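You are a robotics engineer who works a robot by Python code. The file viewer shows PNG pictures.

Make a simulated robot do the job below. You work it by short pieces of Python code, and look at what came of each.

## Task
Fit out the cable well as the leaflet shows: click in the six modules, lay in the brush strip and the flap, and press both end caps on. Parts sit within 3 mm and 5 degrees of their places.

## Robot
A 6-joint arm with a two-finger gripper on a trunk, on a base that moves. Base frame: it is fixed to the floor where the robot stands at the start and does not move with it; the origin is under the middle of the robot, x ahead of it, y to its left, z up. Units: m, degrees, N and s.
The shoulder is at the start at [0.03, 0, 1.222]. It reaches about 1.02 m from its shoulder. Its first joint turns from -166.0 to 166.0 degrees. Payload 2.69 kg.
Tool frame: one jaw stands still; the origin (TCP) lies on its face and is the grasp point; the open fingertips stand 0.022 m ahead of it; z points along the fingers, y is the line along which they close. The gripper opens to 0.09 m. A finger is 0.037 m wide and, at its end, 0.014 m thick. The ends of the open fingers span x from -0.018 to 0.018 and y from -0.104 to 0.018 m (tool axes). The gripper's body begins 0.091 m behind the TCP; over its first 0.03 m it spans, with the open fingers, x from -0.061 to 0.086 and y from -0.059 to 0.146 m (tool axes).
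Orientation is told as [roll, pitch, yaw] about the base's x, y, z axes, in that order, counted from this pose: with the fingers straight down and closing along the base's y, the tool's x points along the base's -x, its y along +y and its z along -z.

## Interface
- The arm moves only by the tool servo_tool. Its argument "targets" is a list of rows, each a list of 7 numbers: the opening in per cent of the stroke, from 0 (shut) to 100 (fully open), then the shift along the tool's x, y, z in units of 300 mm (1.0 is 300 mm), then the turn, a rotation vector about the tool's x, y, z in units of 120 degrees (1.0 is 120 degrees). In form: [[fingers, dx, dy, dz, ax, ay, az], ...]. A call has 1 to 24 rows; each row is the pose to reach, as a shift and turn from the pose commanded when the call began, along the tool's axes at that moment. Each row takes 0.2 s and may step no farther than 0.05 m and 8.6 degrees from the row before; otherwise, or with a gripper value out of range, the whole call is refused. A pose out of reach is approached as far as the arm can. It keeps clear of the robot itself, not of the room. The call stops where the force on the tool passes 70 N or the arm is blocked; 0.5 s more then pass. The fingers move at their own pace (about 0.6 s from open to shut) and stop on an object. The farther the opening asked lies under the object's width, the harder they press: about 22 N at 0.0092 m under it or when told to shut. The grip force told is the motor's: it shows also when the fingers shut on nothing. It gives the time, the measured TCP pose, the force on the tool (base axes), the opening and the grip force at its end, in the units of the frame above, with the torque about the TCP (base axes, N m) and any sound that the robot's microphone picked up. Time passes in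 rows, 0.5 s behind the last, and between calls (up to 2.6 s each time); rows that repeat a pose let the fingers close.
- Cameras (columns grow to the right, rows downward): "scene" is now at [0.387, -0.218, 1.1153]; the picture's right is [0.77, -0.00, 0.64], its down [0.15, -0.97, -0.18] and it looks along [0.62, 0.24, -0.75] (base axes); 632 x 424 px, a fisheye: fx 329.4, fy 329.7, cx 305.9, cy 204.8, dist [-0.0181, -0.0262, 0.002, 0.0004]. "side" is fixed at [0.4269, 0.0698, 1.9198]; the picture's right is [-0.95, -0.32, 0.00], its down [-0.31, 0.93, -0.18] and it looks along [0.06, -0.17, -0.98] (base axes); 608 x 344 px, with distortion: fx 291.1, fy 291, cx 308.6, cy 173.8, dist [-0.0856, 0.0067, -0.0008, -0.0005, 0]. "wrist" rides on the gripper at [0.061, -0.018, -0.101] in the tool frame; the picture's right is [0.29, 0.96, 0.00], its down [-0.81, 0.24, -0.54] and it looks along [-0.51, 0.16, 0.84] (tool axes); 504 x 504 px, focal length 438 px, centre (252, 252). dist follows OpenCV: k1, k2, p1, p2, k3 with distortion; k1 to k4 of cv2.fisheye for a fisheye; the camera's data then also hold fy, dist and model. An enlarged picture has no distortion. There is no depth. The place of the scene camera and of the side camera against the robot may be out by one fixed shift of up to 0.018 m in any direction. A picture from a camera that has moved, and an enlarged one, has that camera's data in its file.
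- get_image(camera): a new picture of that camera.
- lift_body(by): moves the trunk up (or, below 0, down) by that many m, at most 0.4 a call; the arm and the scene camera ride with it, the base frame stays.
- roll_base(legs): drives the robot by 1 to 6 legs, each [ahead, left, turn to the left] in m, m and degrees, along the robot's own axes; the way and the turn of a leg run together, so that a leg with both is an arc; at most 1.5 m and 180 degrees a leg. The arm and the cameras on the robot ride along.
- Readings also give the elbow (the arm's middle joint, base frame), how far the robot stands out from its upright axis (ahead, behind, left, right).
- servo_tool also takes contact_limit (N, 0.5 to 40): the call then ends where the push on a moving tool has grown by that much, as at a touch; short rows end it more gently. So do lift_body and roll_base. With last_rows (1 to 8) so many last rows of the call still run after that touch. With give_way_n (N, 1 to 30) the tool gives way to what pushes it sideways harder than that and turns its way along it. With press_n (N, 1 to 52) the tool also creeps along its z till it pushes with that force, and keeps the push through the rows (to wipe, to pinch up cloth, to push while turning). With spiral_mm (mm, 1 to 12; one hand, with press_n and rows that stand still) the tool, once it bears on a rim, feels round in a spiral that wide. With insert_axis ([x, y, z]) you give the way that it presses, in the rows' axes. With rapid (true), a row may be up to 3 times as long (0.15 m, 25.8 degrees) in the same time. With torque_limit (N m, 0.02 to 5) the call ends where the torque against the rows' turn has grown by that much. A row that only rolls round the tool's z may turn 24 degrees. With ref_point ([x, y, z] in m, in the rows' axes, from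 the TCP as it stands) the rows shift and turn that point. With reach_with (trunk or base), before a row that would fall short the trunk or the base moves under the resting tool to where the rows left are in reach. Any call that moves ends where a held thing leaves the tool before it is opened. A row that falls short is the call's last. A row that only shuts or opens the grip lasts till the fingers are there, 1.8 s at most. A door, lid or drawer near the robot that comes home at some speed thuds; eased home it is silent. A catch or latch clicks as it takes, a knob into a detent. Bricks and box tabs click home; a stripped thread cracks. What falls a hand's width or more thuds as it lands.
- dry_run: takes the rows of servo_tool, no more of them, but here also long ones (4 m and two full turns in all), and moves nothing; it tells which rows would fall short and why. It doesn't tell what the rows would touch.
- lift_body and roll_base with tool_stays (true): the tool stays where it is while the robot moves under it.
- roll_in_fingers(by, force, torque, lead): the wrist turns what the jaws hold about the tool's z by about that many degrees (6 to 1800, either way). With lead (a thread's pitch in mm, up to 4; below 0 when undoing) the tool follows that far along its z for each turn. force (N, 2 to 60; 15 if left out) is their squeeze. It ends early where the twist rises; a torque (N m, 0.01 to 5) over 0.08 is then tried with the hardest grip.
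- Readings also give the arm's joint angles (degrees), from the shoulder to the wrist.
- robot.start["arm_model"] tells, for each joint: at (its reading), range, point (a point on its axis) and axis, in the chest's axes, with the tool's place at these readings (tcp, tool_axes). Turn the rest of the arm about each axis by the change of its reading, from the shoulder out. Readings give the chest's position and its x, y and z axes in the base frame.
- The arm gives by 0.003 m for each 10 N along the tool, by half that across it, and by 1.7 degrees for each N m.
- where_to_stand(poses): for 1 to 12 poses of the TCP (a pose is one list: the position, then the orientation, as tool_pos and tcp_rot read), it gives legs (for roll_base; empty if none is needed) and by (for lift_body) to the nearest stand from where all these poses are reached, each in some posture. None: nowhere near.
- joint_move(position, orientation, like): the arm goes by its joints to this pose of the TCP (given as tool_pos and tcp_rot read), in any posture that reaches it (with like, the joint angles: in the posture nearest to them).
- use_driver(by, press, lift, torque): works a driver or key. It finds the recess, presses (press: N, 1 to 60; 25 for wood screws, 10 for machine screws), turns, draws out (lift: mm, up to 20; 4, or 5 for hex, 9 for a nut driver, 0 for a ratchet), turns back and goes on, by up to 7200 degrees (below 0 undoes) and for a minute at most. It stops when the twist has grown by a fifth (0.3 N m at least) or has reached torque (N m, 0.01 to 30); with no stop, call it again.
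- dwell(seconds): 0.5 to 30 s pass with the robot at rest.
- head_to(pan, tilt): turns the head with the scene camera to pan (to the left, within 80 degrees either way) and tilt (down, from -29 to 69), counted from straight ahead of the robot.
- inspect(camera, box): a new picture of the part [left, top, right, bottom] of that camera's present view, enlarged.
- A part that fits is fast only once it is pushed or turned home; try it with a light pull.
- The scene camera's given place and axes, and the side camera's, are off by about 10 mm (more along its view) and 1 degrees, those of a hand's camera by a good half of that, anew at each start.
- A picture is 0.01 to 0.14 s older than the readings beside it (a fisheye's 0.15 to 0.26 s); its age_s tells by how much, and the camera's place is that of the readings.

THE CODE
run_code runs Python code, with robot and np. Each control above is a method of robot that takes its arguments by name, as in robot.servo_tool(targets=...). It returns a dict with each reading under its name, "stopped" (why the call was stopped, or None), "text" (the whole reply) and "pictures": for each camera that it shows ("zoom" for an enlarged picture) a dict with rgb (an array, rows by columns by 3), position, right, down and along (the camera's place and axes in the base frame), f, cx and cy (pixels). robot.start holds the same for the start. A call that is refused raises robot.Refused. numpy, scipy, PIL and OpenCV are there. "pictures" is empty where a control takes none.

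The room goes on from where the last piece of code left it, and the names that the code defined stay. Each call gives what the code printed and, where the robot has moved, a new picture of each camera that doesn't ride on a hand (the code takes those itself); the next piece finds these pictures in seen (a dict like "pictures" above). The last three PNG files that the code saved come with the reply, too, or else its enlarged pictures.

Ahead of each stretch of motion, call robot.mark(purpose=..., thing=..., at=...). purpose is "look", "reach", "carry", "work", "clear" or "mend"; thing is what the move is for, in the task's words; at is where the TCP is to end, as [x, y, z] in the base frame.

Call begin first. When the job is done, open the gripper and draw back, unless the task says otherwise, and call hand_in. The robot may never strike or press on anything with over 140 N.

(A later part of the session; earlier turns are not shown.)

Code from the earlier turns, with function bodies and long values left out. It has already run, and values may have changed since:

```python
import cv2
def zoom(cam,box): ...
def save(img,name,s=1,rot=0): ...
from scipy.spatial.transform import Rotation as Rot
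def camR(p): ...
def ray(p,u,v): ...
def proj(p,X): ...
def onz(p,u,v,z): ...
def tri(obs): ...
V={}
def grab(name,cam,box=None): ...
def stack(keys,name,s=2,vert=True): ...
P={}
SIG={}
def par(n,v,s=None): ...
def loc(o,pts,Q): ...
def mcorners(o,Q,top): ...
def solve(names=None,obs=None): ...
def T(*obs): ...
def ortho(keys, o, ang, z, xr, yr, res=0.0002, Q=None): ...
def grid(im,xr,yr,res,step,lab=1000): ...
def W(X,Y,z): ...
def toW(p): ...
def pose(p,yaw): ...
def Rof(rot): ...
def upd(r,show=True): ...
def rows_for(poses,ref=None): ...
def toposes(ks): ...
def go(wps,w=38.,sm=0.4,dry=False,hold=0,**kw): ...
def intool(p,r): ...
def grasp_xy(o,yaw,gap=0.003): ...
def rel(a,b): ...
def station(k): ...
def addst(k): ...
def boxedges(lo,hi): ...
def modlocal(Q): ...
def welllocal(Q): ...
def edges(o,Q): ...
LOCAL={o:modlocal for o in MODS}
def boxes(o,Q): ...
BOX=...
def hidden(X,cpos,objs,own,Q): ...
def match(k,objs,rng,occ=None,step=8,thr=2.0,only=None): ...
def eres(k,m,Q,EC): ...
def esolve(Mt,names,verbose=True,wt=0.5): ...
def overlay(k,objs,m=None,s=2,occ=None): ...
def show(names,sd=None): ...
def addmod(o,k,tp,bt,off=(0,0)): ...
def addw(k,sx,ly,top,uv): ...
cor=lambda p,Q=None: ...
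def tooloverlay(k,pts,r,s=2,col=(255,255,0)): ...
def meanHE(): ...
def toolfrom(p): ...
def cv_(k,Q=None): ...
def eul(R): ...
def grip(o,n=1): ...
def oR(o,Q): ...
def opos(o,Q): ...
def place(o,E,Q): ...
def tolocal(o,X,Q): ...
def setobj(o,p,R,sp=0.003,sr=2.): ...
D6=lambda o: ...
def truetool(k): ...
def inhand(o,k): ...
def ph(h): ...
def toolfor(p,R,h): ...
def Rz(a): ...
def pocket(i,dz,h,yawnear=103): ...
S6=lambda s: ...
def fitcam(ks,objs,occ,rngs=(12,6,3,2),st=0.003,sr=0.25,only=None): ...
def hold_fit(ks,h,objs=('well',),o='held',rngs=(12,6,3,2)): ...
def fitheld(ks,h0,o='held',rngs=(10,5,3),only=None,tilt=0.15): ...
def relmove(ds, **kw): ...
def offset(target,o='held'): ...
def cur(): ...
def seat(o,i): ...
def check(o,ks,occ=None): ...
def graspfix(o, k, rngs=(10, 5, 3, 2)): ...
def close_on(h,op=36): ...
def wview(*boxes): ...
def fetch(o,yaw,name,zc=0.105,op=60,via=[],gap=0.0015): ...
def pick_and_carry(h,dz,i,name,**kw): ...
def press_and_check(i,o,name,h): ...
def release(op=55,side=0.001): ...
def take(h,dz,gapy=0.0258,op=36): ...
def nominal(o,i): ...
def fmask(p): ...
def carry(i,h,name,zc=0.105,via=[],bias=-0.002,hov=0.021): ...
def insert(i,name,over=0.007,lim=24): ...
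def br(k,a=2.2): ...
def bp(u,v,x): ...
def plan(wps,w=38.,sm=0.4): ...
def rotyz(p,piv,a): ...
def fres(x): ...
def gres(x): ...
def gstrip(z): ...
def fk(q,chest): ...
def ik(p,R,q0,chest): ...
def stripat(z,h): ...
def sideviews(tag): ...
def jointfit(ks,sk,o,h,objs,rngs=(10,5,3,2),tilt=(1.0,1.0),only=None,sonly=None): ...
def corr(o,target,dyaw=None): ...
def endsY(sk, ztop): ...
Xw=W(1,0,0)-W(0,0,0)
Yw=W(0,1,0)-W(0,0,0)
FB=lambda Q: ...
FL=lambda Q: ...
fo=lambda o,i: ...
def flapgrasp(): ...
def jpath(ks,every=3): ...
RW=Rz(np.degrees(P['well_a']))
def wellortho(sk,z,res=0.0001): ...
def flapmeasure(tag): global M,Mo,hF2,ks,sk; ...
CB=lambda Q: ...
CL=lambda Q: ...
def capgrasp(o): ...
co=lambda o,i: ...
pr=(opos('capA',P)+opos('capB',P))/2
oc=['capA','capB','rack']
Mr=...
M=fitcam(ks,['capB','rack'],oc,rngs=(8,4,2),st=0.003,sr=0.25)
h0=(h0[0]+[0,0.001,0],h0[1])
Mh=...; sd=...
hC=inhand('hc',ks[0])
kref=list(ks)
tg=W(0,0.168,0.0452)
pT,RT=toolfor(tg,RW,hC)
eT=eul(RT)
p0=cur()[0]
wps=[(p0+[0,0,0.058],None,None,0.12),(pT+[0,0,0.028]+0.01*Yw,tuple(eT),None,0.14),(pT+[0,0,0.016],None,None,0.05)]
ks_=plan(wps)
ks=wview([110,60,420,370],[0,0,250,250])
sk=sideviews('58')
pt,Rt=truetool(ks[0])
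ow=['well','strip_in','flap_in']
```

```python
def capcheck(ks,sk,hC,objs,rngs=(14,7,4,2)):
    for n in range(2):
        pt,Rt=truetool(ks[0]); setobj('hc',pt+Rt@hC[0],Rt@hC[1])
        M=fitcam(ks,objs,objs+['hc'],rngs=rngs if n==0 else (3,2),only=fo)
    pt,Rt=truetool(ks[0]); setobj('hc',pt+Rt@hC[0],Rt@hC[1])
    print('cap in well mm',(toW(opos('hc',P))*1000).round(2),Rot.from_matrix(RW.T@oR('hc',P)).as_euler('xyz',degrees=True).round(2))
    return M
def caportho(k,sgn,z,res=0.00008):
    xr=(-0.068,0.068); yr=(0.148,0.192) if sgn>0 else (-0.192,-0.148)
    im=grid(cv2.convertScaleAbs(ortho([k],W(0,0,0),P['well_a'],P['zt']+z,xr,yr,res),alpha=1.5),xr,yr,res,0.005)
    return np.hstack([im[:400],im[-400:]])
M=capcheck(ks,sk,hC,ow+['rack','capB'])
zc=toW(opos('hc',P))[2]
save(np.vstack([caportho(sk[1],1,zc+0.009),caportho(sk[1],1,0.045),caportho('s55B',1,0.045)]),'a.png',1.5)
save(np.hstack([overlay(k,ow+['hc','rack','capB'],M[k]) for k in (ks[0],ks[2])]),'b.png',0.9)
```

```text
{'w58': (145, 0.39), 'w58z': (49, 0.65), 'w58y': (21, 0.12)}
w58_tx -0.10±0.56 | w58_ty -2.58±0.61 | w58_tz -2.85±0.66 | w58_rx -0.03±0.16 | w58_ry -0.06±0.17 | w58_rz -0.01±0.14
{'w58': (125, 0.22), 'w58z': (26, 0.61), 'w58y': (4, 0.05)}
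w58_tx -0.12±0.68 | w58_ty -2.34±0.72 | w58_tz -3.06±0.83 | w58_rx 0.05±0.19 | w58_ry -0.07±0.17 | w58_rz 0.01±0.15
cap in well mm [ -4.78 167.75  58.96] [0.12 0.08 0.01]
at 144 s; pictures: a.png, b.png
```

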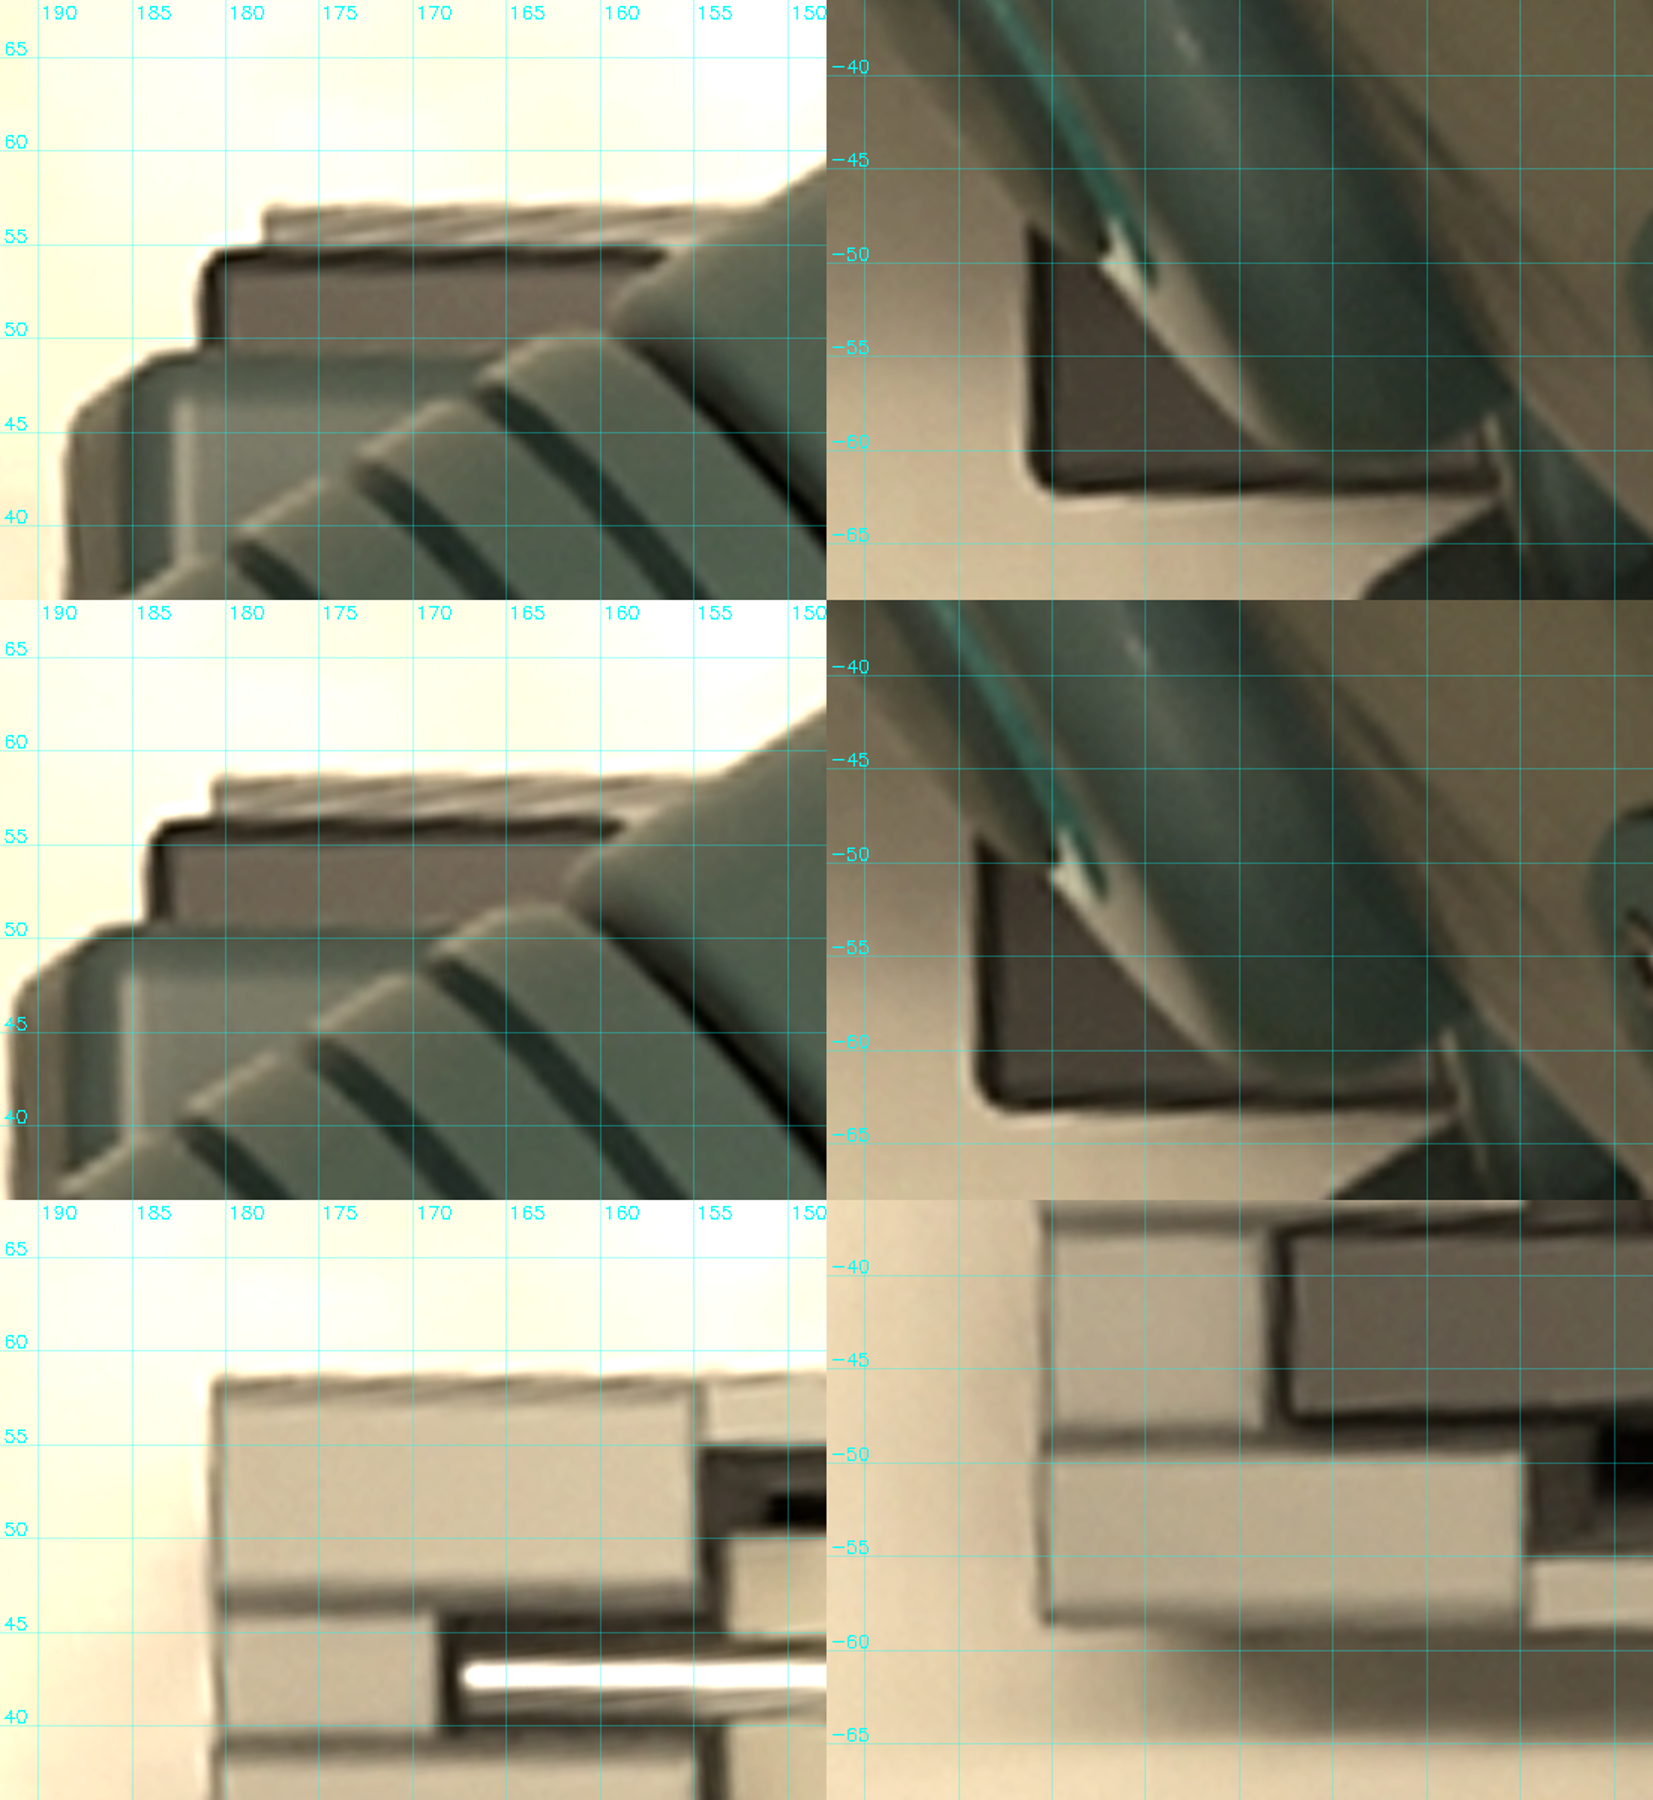

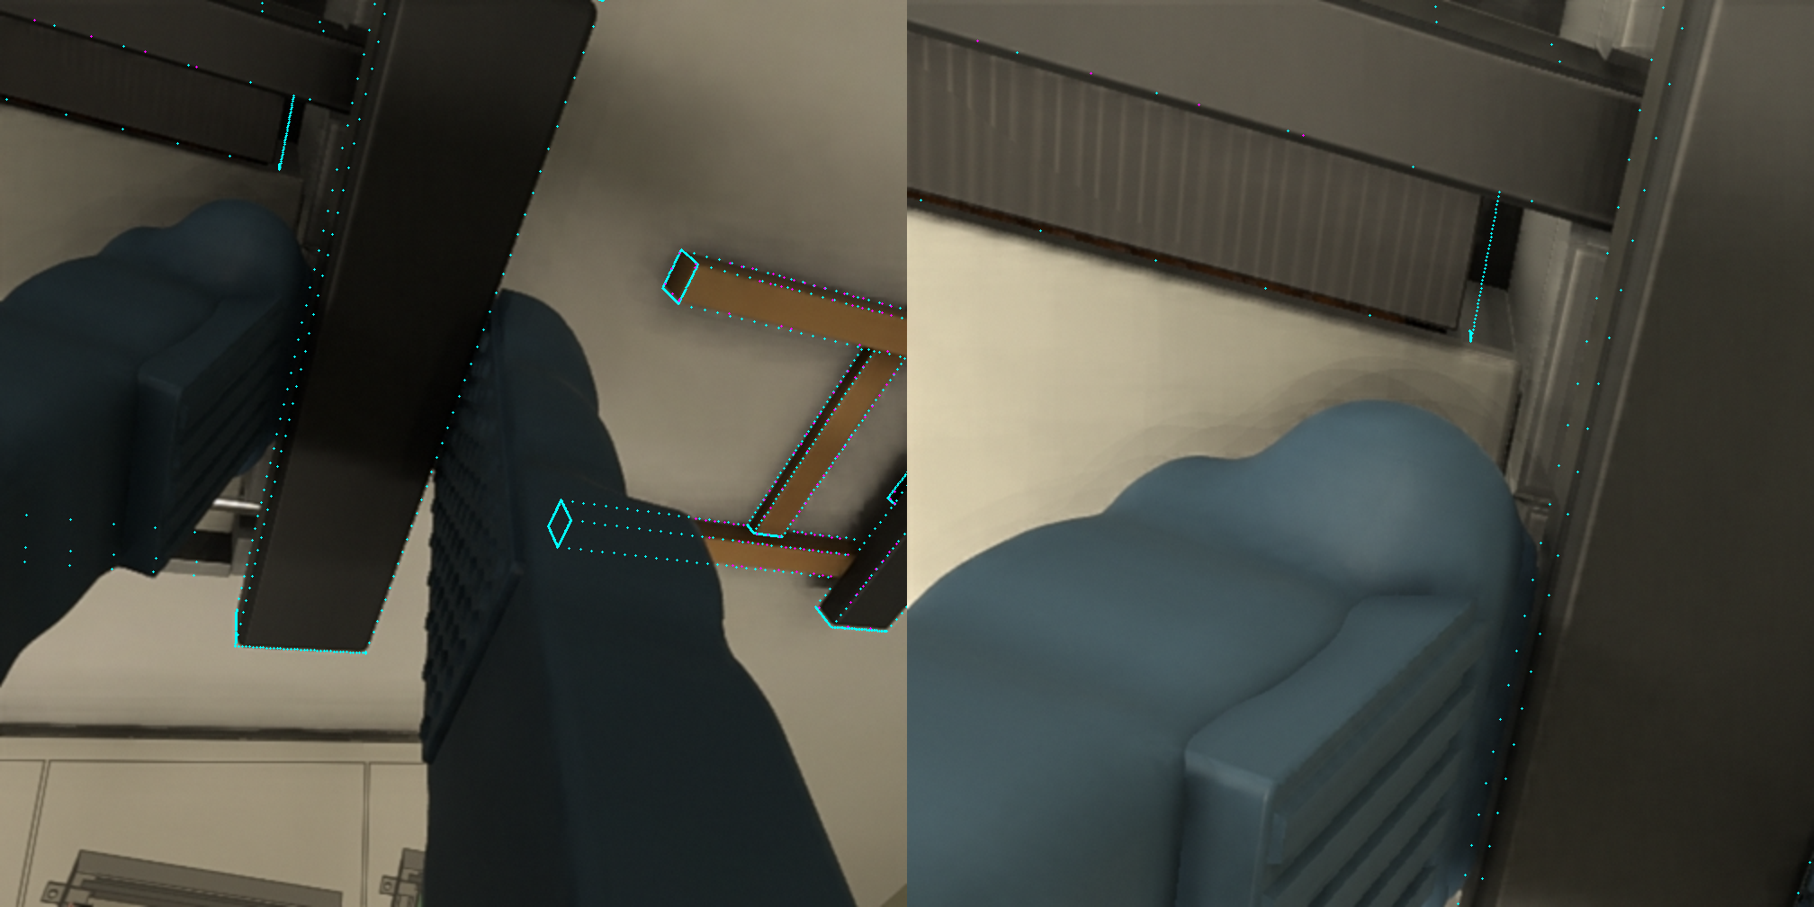

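```python
d=0.0039*Xw-0.0004*Yw
r=relmove([(d*0.7+np.array([0,0,-0.0015]),None),(d+np.array([0,0,-0.004]),None)])
ks=wview([110,60,420,370],[0,0,250,250]); sk=sideviews('59')
for a,b in zip(S6(station(ks[0])),S6('w58')): P[a]=P[b]
M=capcheck(ks,sk,hC,ow+['rack','capB'],rngs=(8,4,2))
zc=toW(opos('hc',P))[2]
save(np.vstack([caportho(sk[1],1,zc+0.009)]),'a.png',1.5)
```

```text
t 145.0 pos [0.4201, 0.1953, 0.8241] rot [12.3, 0.2, 13.6] F [0.3, 0.5, -1.0] T [0.0, 0.02, 0.01] w 0.0256 21.7 stop None j [-56.5, 27.2, 0.0, 107.8, 14.9, 37.4, 32.1]
  >> ["joints allow a turn about the tool's z of: [140.0, -200.0]"]
{'w59': (122, 0.19), 'w59z': (25, 0.26), 'w59y': (12, 0.13)}
w59_tx -0.88±0.58 | w59_ty -1.88±0.72 | w59_tz -4.19±0.65 | w59_rx 0.09±0.19 | w59_ry 0.08±0.17 | w59_rz 0.06±0.15
{'w59': (116, 0.15), 'w59z': (21, 0.21), 'w59y': (8, 0.13)}
w59_tx -0.92±0.58 | w59_ty -2.03±0.73 | w59_tz -4.10±0.66 | w59_rx 0.05±0.19 | w59_ry 0.09±0.17 | w59_rz 0.05±0.15
cap in well mm [ -1.27 164.95  55.91] [0.15 0.2  0.12]
at 145 s; pictures: scene, side, a.png
```

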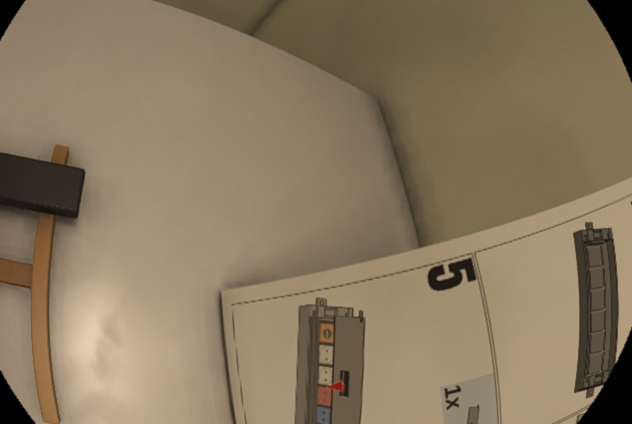

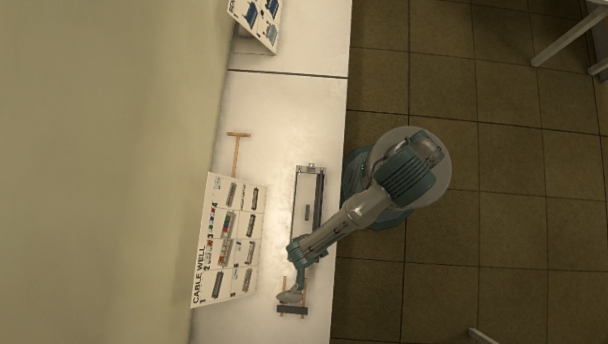

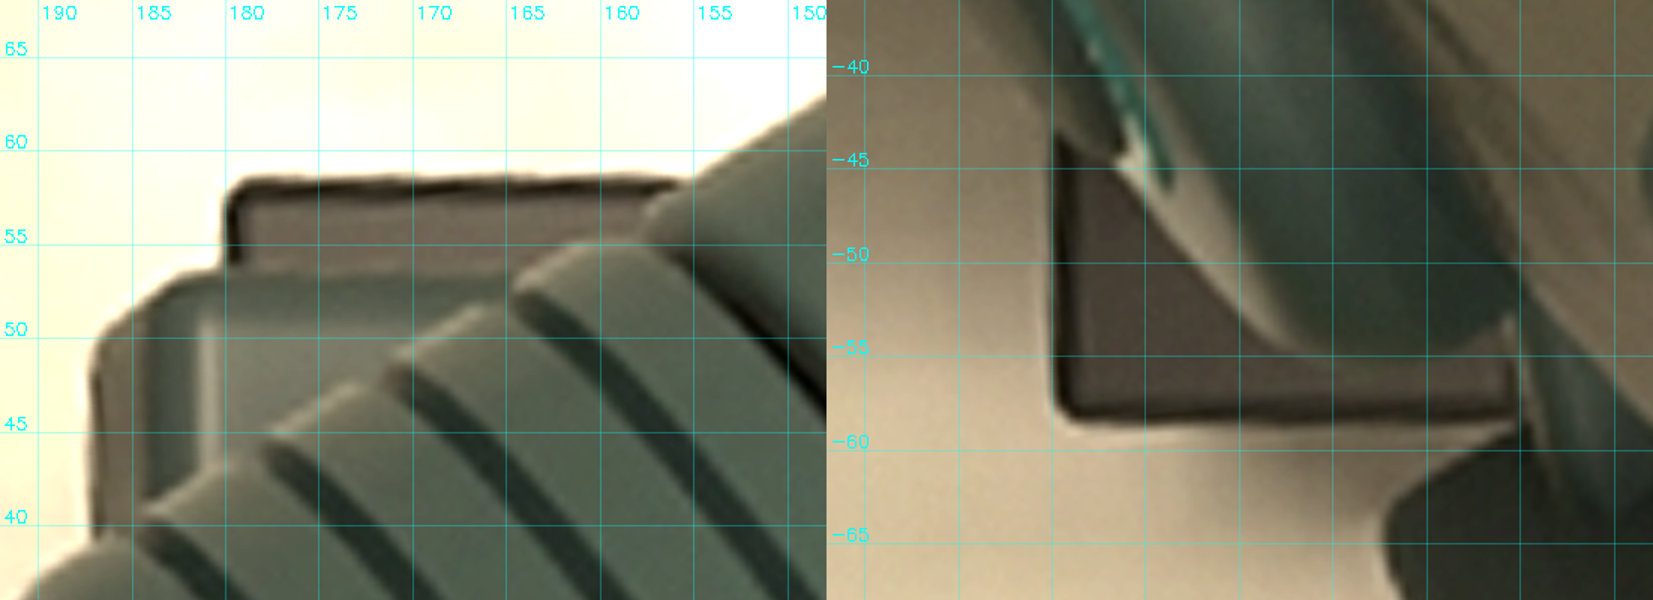

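```python
d=0.0007*Yw
r=relmove([(d+np.array([0,0,-z]),None) for z in (0.0012,0.0035,0.006,0.0085,0.011)],contact_limit=7)
sk=sideviews('60'); ks=wview([110,60,420,370],[0,0,250,250])
print(toW(cur()[0]))
save(np.vstack([caportho(sk[1],1,toW(cur()[0])[2]-0.0184+0.009)]),'a.png',1.5); save(np.hstack([br(ks[0],1.8),br(kref[0],1.8)]),'b.png',1.6)
```

```text
t 146.3 pos [0.4204, 0.1954, 0.8149] rot [12.4, 0.2, 13.5] F [-2.5, 0.9, 3.7] T [0.08, 0.09, -0.01] w 0.0256 21.9 stop None j [-56.5, 28.0, 0.0, 108.1, 15.6, 36.3, 31.3]
  >> ["joints allow a turn about the tool's z of: [140.0, -200.0]", 'heard: snap']
[0.0017 0.178  0.0639]
at 146 s; pictures: scene, side, a.png, b.png
```

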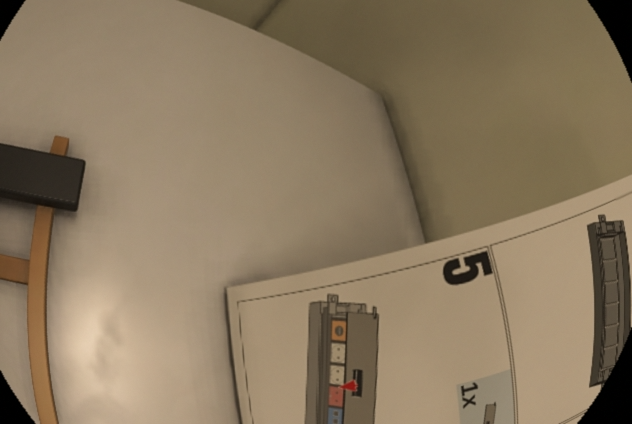

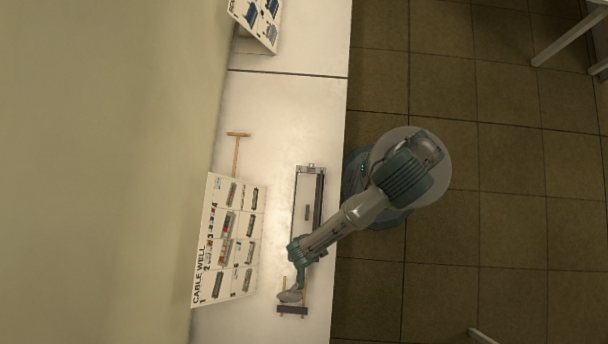

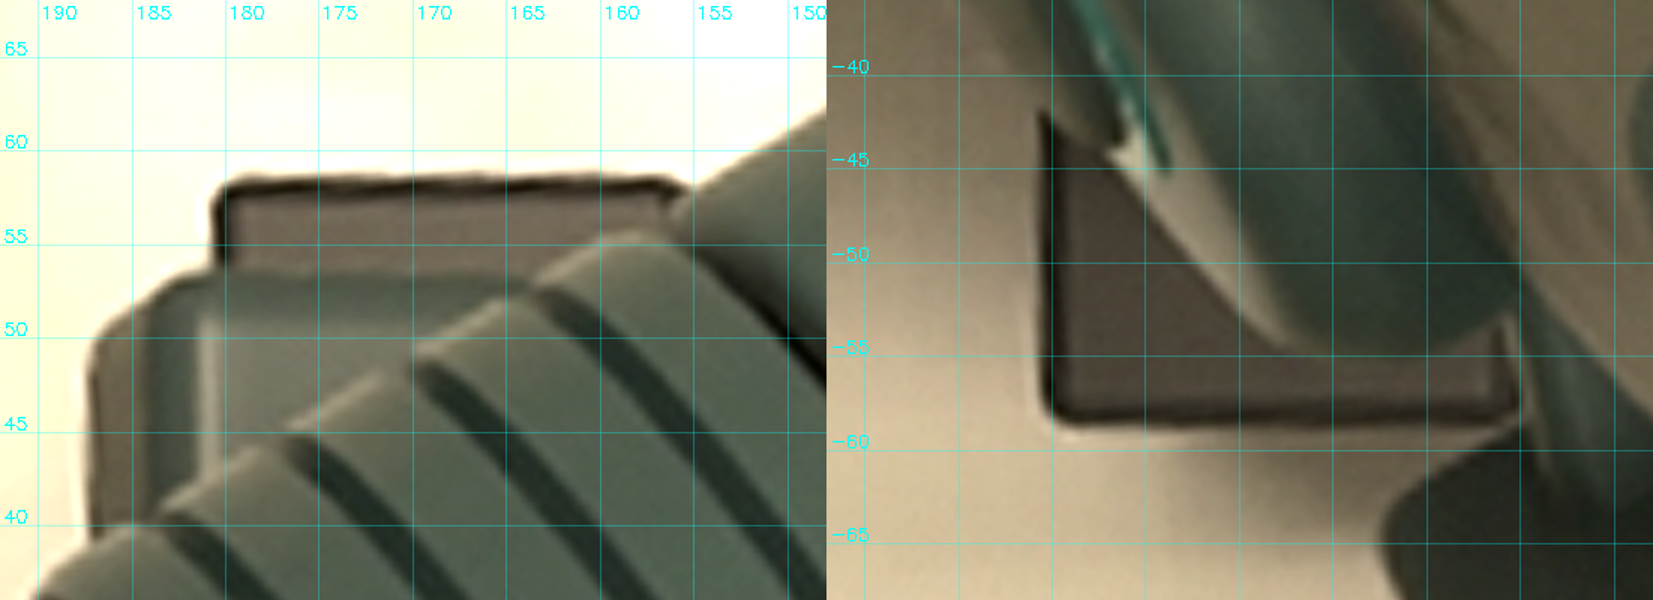

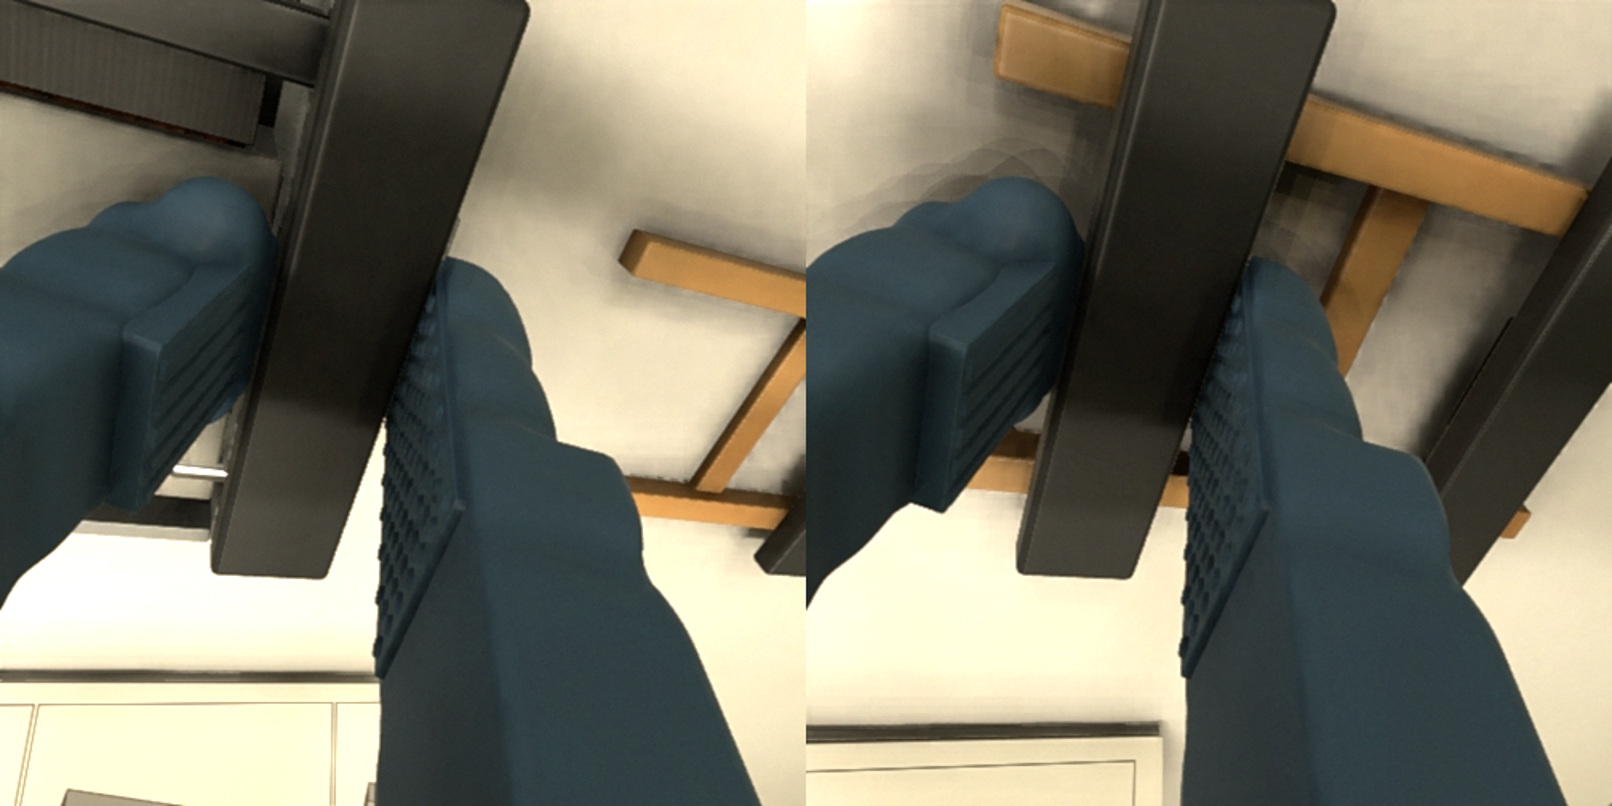

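```python
robot.mark(purpose='work',thing='end cap',at=[float(x) for x in pT])
r=relmove([(-0.0004*Xw+np.array([0,0,-z]),None) for z in (0.0015,0.003)])
print(toW(cur()[0]))
```

```text
t 146.8 pos [0.4204, 0.1954, 0.8149] rot [12.4, 0.2, 13.5] F [-4.3, -0.1, 12.0] T [-0.02, 0.08, 0.02] w 0.0256 22.5 stop None j [-56.5, 28.1, 0.0, 108.0, 15.6, 36.3, 31.3]
  >> ["joints allow a turn about the tool's z of: [140.0, -200.0]"]
[0.0017 0.178  0.0639]
at 147 s; pictures: scene, side
```

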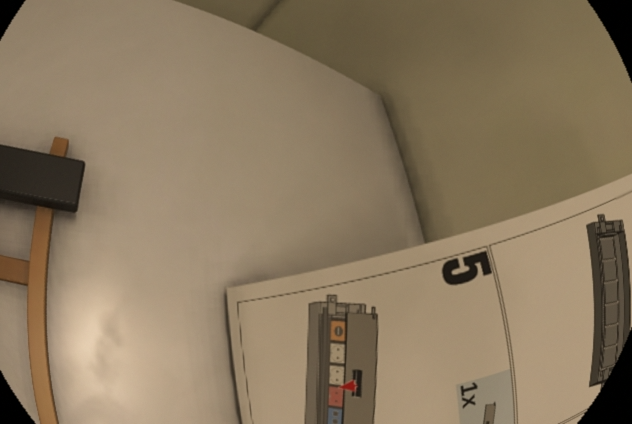

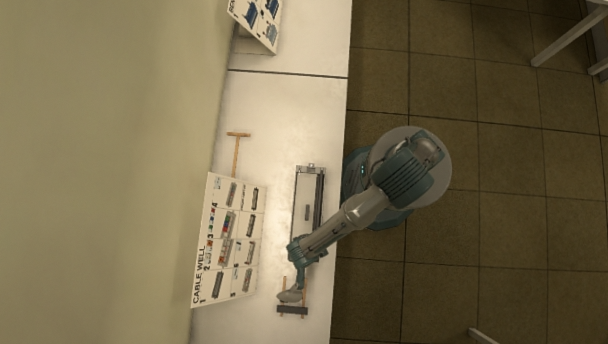

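```python
setobj('capA_in',W(0,0.168,0.0452),RW)
p0=cur()[0]
robot.mark(purpose='clear',thing='end cap',at=[float(x) for x in p0+[0,0,0.025]])
up=np.array([0,0,0.0042])
r=relmove([(up-0.0008*Xw,None),(up+np.array([0,0,0.0008])-0.0008*Xw+0.001*Yw,33)])
pg,rg=capgrasp('capB'); bias=0.002*Xw+np.array([0,0,0.0003])
robot.mark(purpose='reach',thing='end cap',at=[float(x) for x in pg])
p0=cur()[0]
wps=[(p0+[0,0,0.028],None,34,0.1),(pg+bias+[0,0,0.052]-0.015*Yw,rg,34,0.2),(pg+bias+[0,0,0.024],rg,34,0.08)]
go(wps)
ks=wview([110,60,420,370])
for a,b in zip(S6(station(ks[0])),S6('w57')): P[a]=P[b]
M=fitcam(ks,['capB','rack'],['capB','rack'],rngs=(10,6,3,2))
pt,Rt=truetool(ks[0]); print(tolocal('capB',pt,P)*1000,eul(Rt),tolocal('capB',pg,P)*1000, tolocal('capB',cur()[0],P)*1000)
save(np.hstack([overlay(k,['capB','rack'],M[k]) for k in ks]),'b.png',0.9)
```

```text
t 147.6 pos [0.4207, 0.1969, 0.8179] rot [12.2, 0.4, 13.5] F [0.1, -0.1, 2.8] T [-0.11, -0.02, 0.04] w 0.0332 0.0 stop None j [-56.7, 28.1, 0.0, 107.7, 15.1, 36.8, 32.0]
  >> ["joints allow a turn about the tool's z of: [140.0, -200.0]"]
t 150.3 pos [0.3979, 0.3967, 0.8] rot [12.1, -0.1, 13.4] F [1.1, -0.6, -0.6] T [-0.03, -0.04, -0.02] w 0.0337 0.1 stop None j [-67.7, 49.6, 0.0, 69.9, 8.9, 50.6, 49.4]
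  >> ["joints allow a turn about the tool's z of: [120.0, -220.0]"]
{'w61': (106, 0.3), 'w61z': (106, 0.27)}
w61_tx 1.05±0.51 | w61_ty -2.15±0.57 | w61_tz -0.68±0.30 | w61_rx 0.02±0.20 | w61_ry -0.11±0.19 | w61_rz -0.10±0.13
[[-2.1729  9.6759 38.7661]] [11.9845 -0.1688 13.4418] [[ 0.0008 11.3013 18.3876]] [[ 1.0952  9.793  39.3616]]
at 150 s; pictures: scene, side, b.png
```

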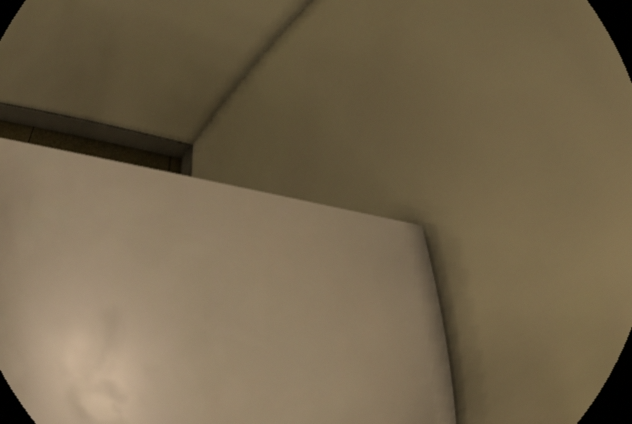

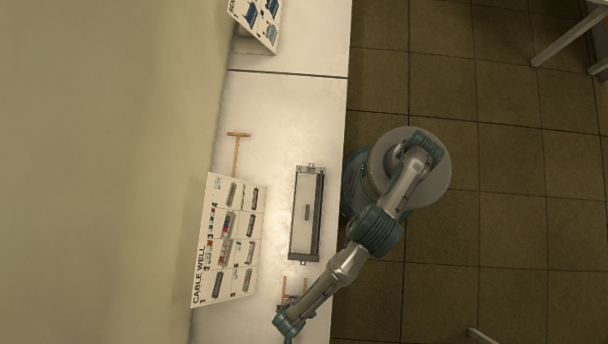

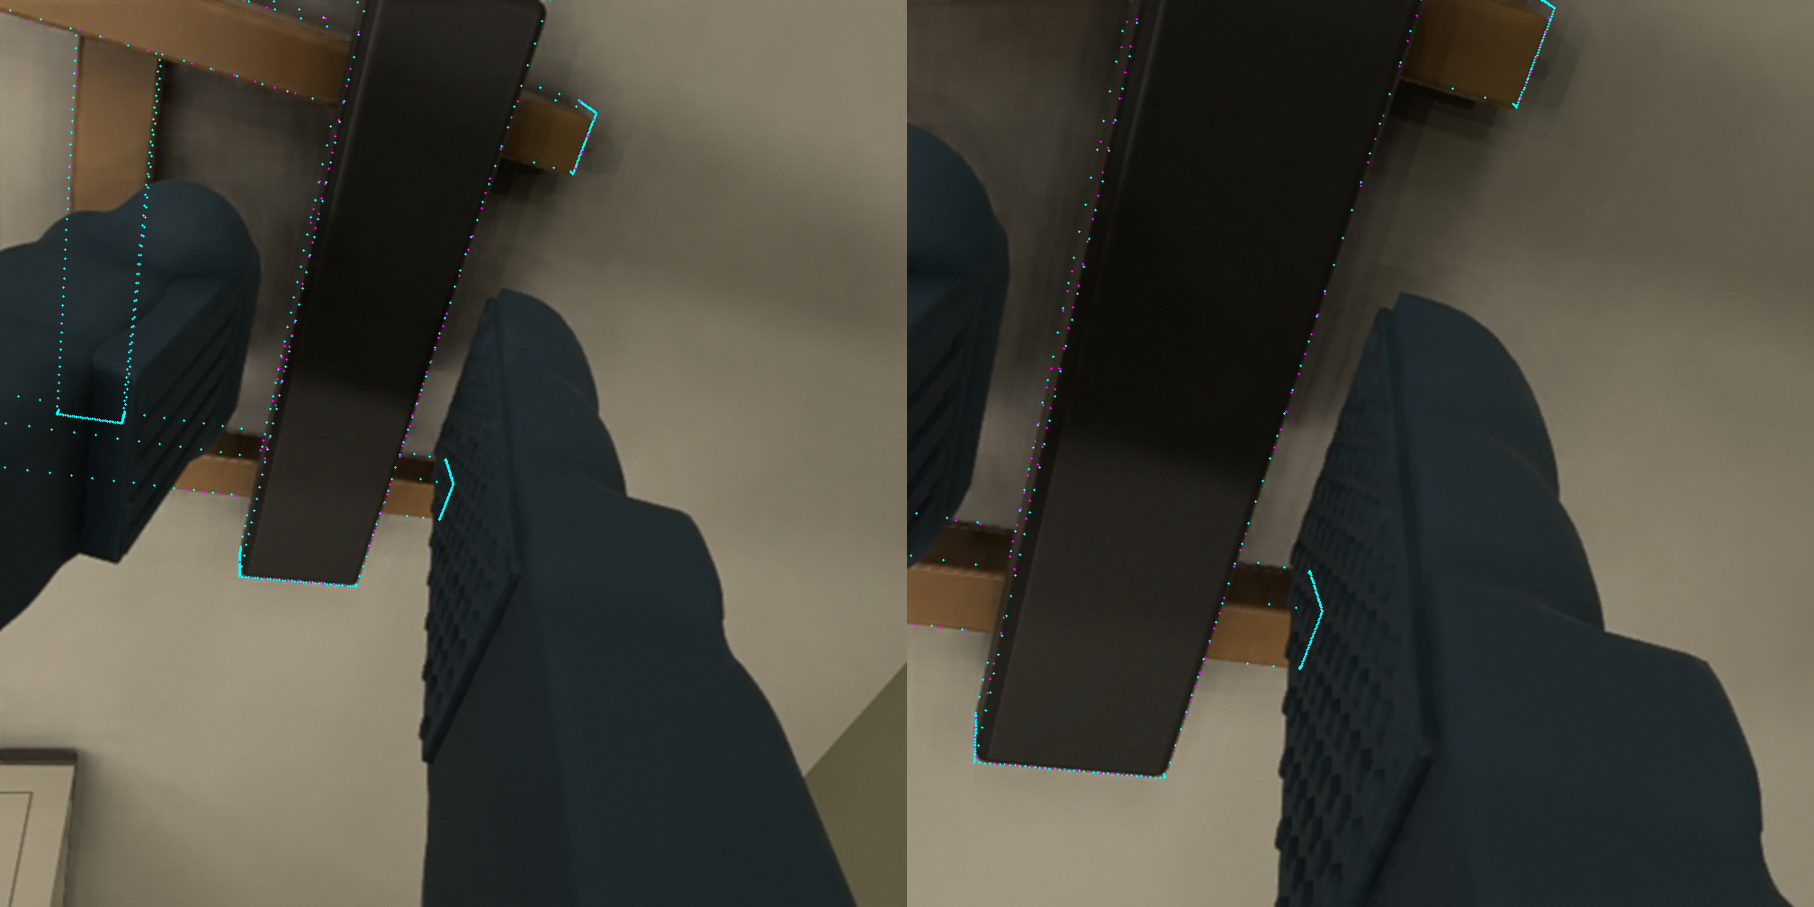

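```python
d=pg+np.array([0,0,0.001])-pt-0.0005*Xw; dl=np.array([d[0],d[1],0]); dz=np.array([0,0,d[2]])
r=relmove([(dl*0.75+dz*0.25,None),(dl+dz*0.65,None),(dl+dz,None)])
ks=wview([110,60,420,370])
for a,b in zip(S6(station(ks[0])),S6('w61')): P[a]=P[b]
M=fitcam(ks,['capB','rack'],['capB','rack'],rngs=(10,6,3,2))
pt,Rt=truetool(ks[0]); print(tolocal('capB',pt,P)*1000,eul(Rt), tolocal('capB',cur()[0],P)*1000)
save(np.hstack([overlay(k,['capB','rack'],M[k]) for k in ks]),'b.png',0.9)
```

```text
t 151.3 pos [0.3985, 0.3978, 0.7817] rot [12.1, -0.1, 13.4] F [0.3, -0.7, -0.2] T [0.0, 0.0, -0.01] w 0.0337 0.1 stop None j [-67.6, 51.2, 0.0, 69.7, 9.2, 49.2, 49.1]
  >> ["joints allow a turn about the tool's z of: [120.0, -220.0]"]
{'w62': (117, 0.34), 'w62z': (112, 0.34)}
w62_tx -0.48±0.43 | w62_ty -2.27±0.47 | w62_tz -0.86±0.25 | w62_rx 0.07±0.18 | w62_ry -0.20±0.18 | w62_rz -0.09±0.12
[[-0.0845 11.3113 20.2569]] [11.9168 -0.1351 13.4836] [[ 2.4464 11.9217 21.1147]]
at 151 s; pictures: scene, side, b.png
```

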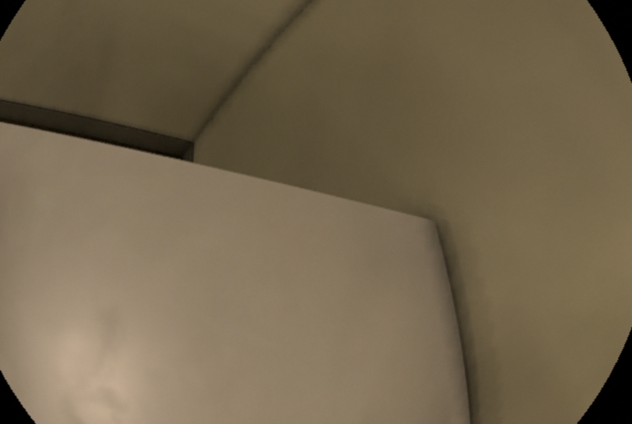

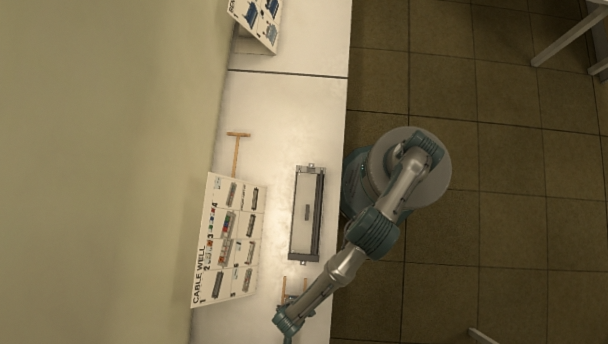

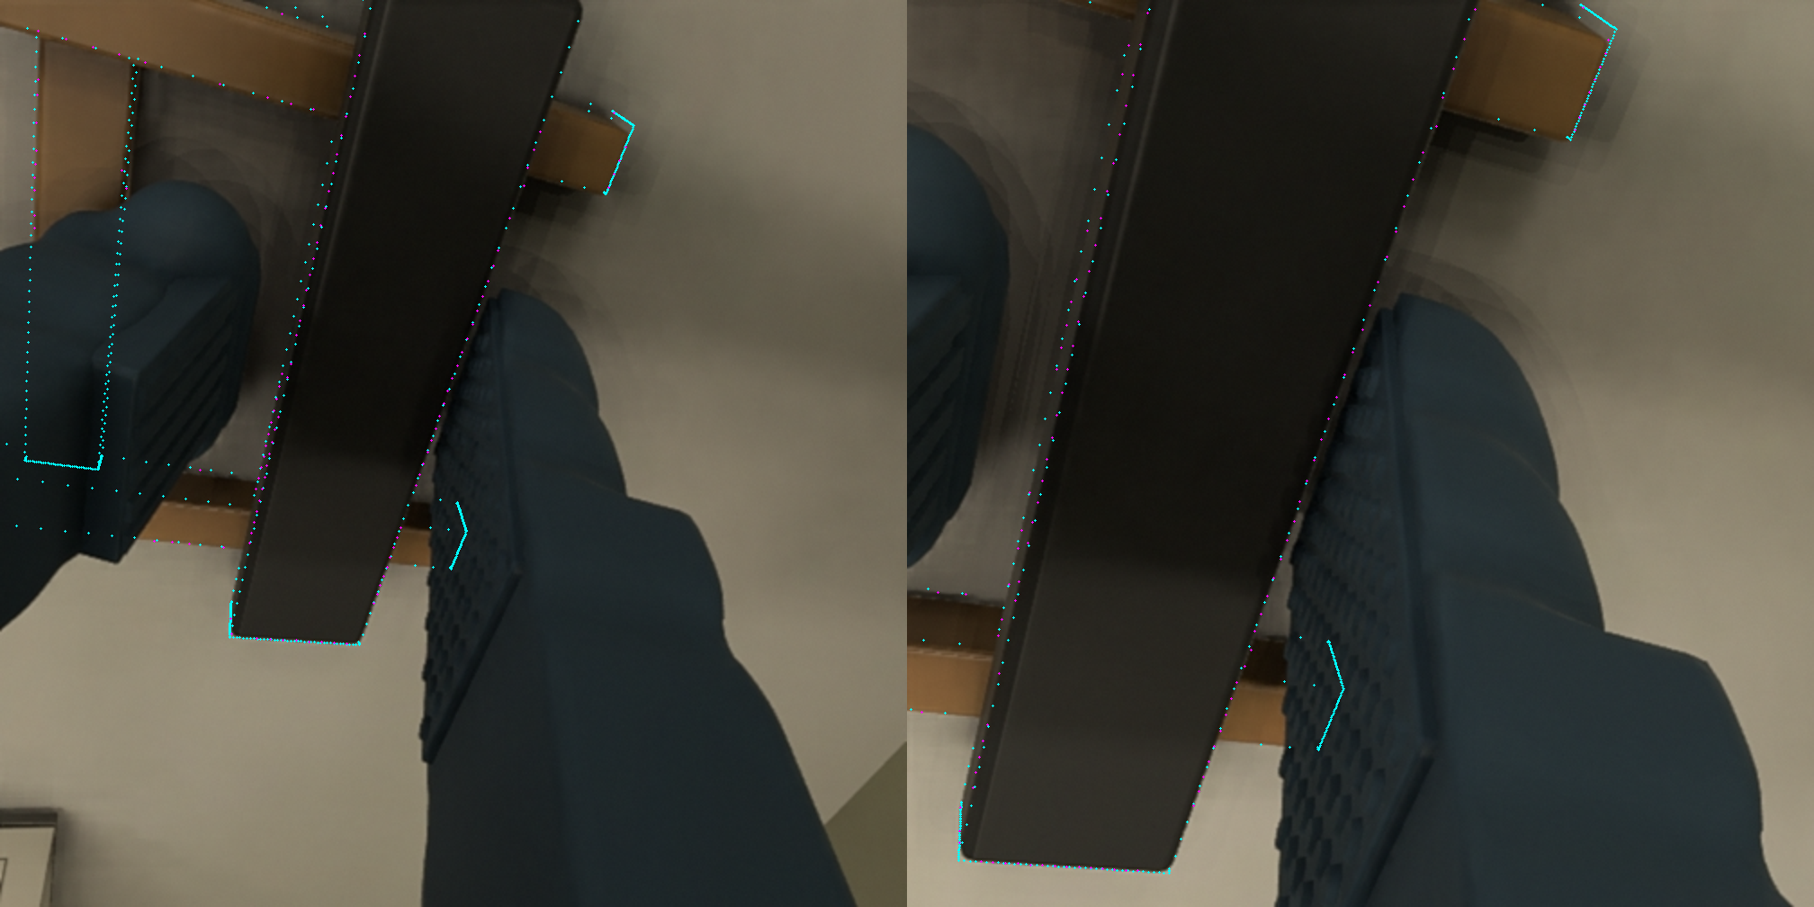

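```python
r=grip(10)
ks=wview([110,60,420,370])
for a,b in zip(S6(station(ks[0])),S6('w62')): P[a]=P[b]
setobj('hc',opos('capB',P)+0.001*Yw,oR('capB',P))
M=fitcam(ks,['rack'],['hc','rack'],rngs=(4,2),st=0.003,sr=0.15)
SIG['hc_z']=0.0001; SIG['hc_rp']=SIG['hc_rq']=np.radians(0.1)
for rng in (6,3,2):
    Mh={k:match(k,['hc'],rng*V[k]['f']/438.5,step=6,only=co) for k in ks}; sd=esolve(Mh,D6('hc'))
hB=inhand('hc',ks[0]); ph(hB); print(RW.T@(opos('hc',P)-opos('capB',P)))
kref=list(ks)
save(np.hstack([overlay(k,['hc','rack'],{**M[k],**Mh[k]}) for k in ks]),'b.png',0.9)
tg=W(0,-0.168,0.0452); pT,RT=toolfor(tg,RW,hB); eT=eul(RT); print(pT,toW(pT),eT)
p0=cur()[0]
wps=[(p0+[0,0,0.07]-0.02*Yw,None,None,0.14),(pT+[0,0,0.04]+0.02*Yw,tuple(eT),None,0.22),(pT+[0,0,0.016],None,None,0.06)]
ks_=plan(wps); jpath(ks_,1)
```

```text
t 151.9 pos [0.3992, 0.3998, 0.7815] rot [12.1, 0.0, 13.4] F [-0.1, -0.8, 0.4] T [0.0, 0.01, 0.02] w 0.0251 21.3 stop None j [-67.5, 51.3, 0.0, 69.5, 9.2, 49.4, 49.0]
  >> ['mean force: [-0.05, -0.19, 0.12]', "joints allow a turn about the tool's z of: [120.0, -220.0]"]
{'w63': (34, 0.19), 'w63z': (9, 0.27)}
w63_tx -1.28±0.37 | w63_ty -2.47±0.35 | w63_tz -1.13±0.33 | w63_rx 0.05±0.14 | w63_ry -0.00±0.15 | w63_rz 0.01±0.14
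{'w63': (62, 0.17), 'w63z': (68, 0.28)}
{'w63': (57, 0.15), 'w63z': (62, 0.21)}
{'w63': (54, 0.11), 'w63z': (60, 0.19)}
in hand mm [ -0.22 -13.61  18.42] axes [[-1.0, -0.001, 0.0], [-0.001, 0.978, 0.21], [-0.0, 0.21, -0.978]]
[0.0011 0.0013 0.    ]
[ 0.4965 -0.1329  0.817 ] [-0.0002 -0.1586  0.0661] [12.1361  0.0176 13.4804]
0 [0.028 0.38  0.038] [-67.  50.   0.  70.   9.  50.  49.] 0.0
1 [0.028 0.375 0.057] [-67.  48.   0.  71.   9.  51.  49.] 0.0
2 [0.028 0.366 0.082] [-66.  46.   0.  72.   9.  53.  48.] 0.0
3 [0.027 0.344 0.098] [-65.  42.   0.  76.  10.  52.  47.] 0.0
4 [0.025 0.305 0.102] [-63.  38.   0.  84.  10.  49.  44.] 0.0
5 [0.023 0.262 0.102] [-61.  33.   0.  92.  11.  46.  40.] 0.0
6 [0.02  0.219 0.102] [-58.  29.   0.  99.  13.  44.  36.] 0.0
7 [0.018 0.176 0.103] [-55.  26.   0. 105.  14.  42.  32.] 0.0
8 [0.015 0.133 0.103] [-51.  22.   0. 111.  15.  40.  27.] 0.0
9 [0.013 0.09  0.104] [-47.  19.   0. 116.  16.  40.  22.] 0.0
10 [0.01  0.047 0.104] [-43.  16.   0. 120.  17.  39.  17.] 0.0
11 [0.008 0.004 0.105] [-38.  14.   0. 124.  18.  39.  11.] 0.0
12 [ 0.005 -0.039  0.105] [-32.  12.   0. 127.  19.  39.   5.] 0.0
13 [ 0.003 -0.082  0.105] [-26.  10.   0. 129.  19.  40.  -1.] 0.0
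14 [ 0.001 -0.12   0.105] [-21.   9.   0. 130.  19.  40.  -7.] 0.0
15 [-0.    -0.142  0.1  ] [-17.   9.   0. 131.  19.  40. -11.] 0.0
16 [-0.    -0.151  0.091] [-16.  10.   0. 132.  20.  39. -13.] 0.0
17 [-0.    -0.157  0.084] [-15.  11.   0. 132.  20.  38. -14.] 0.0
18 [-0.    -0.159  0.082] [-15.  11.   0. 132.  21.  38. -15.] 0.0
at 152 s; pictures: scene, side, b.png
```

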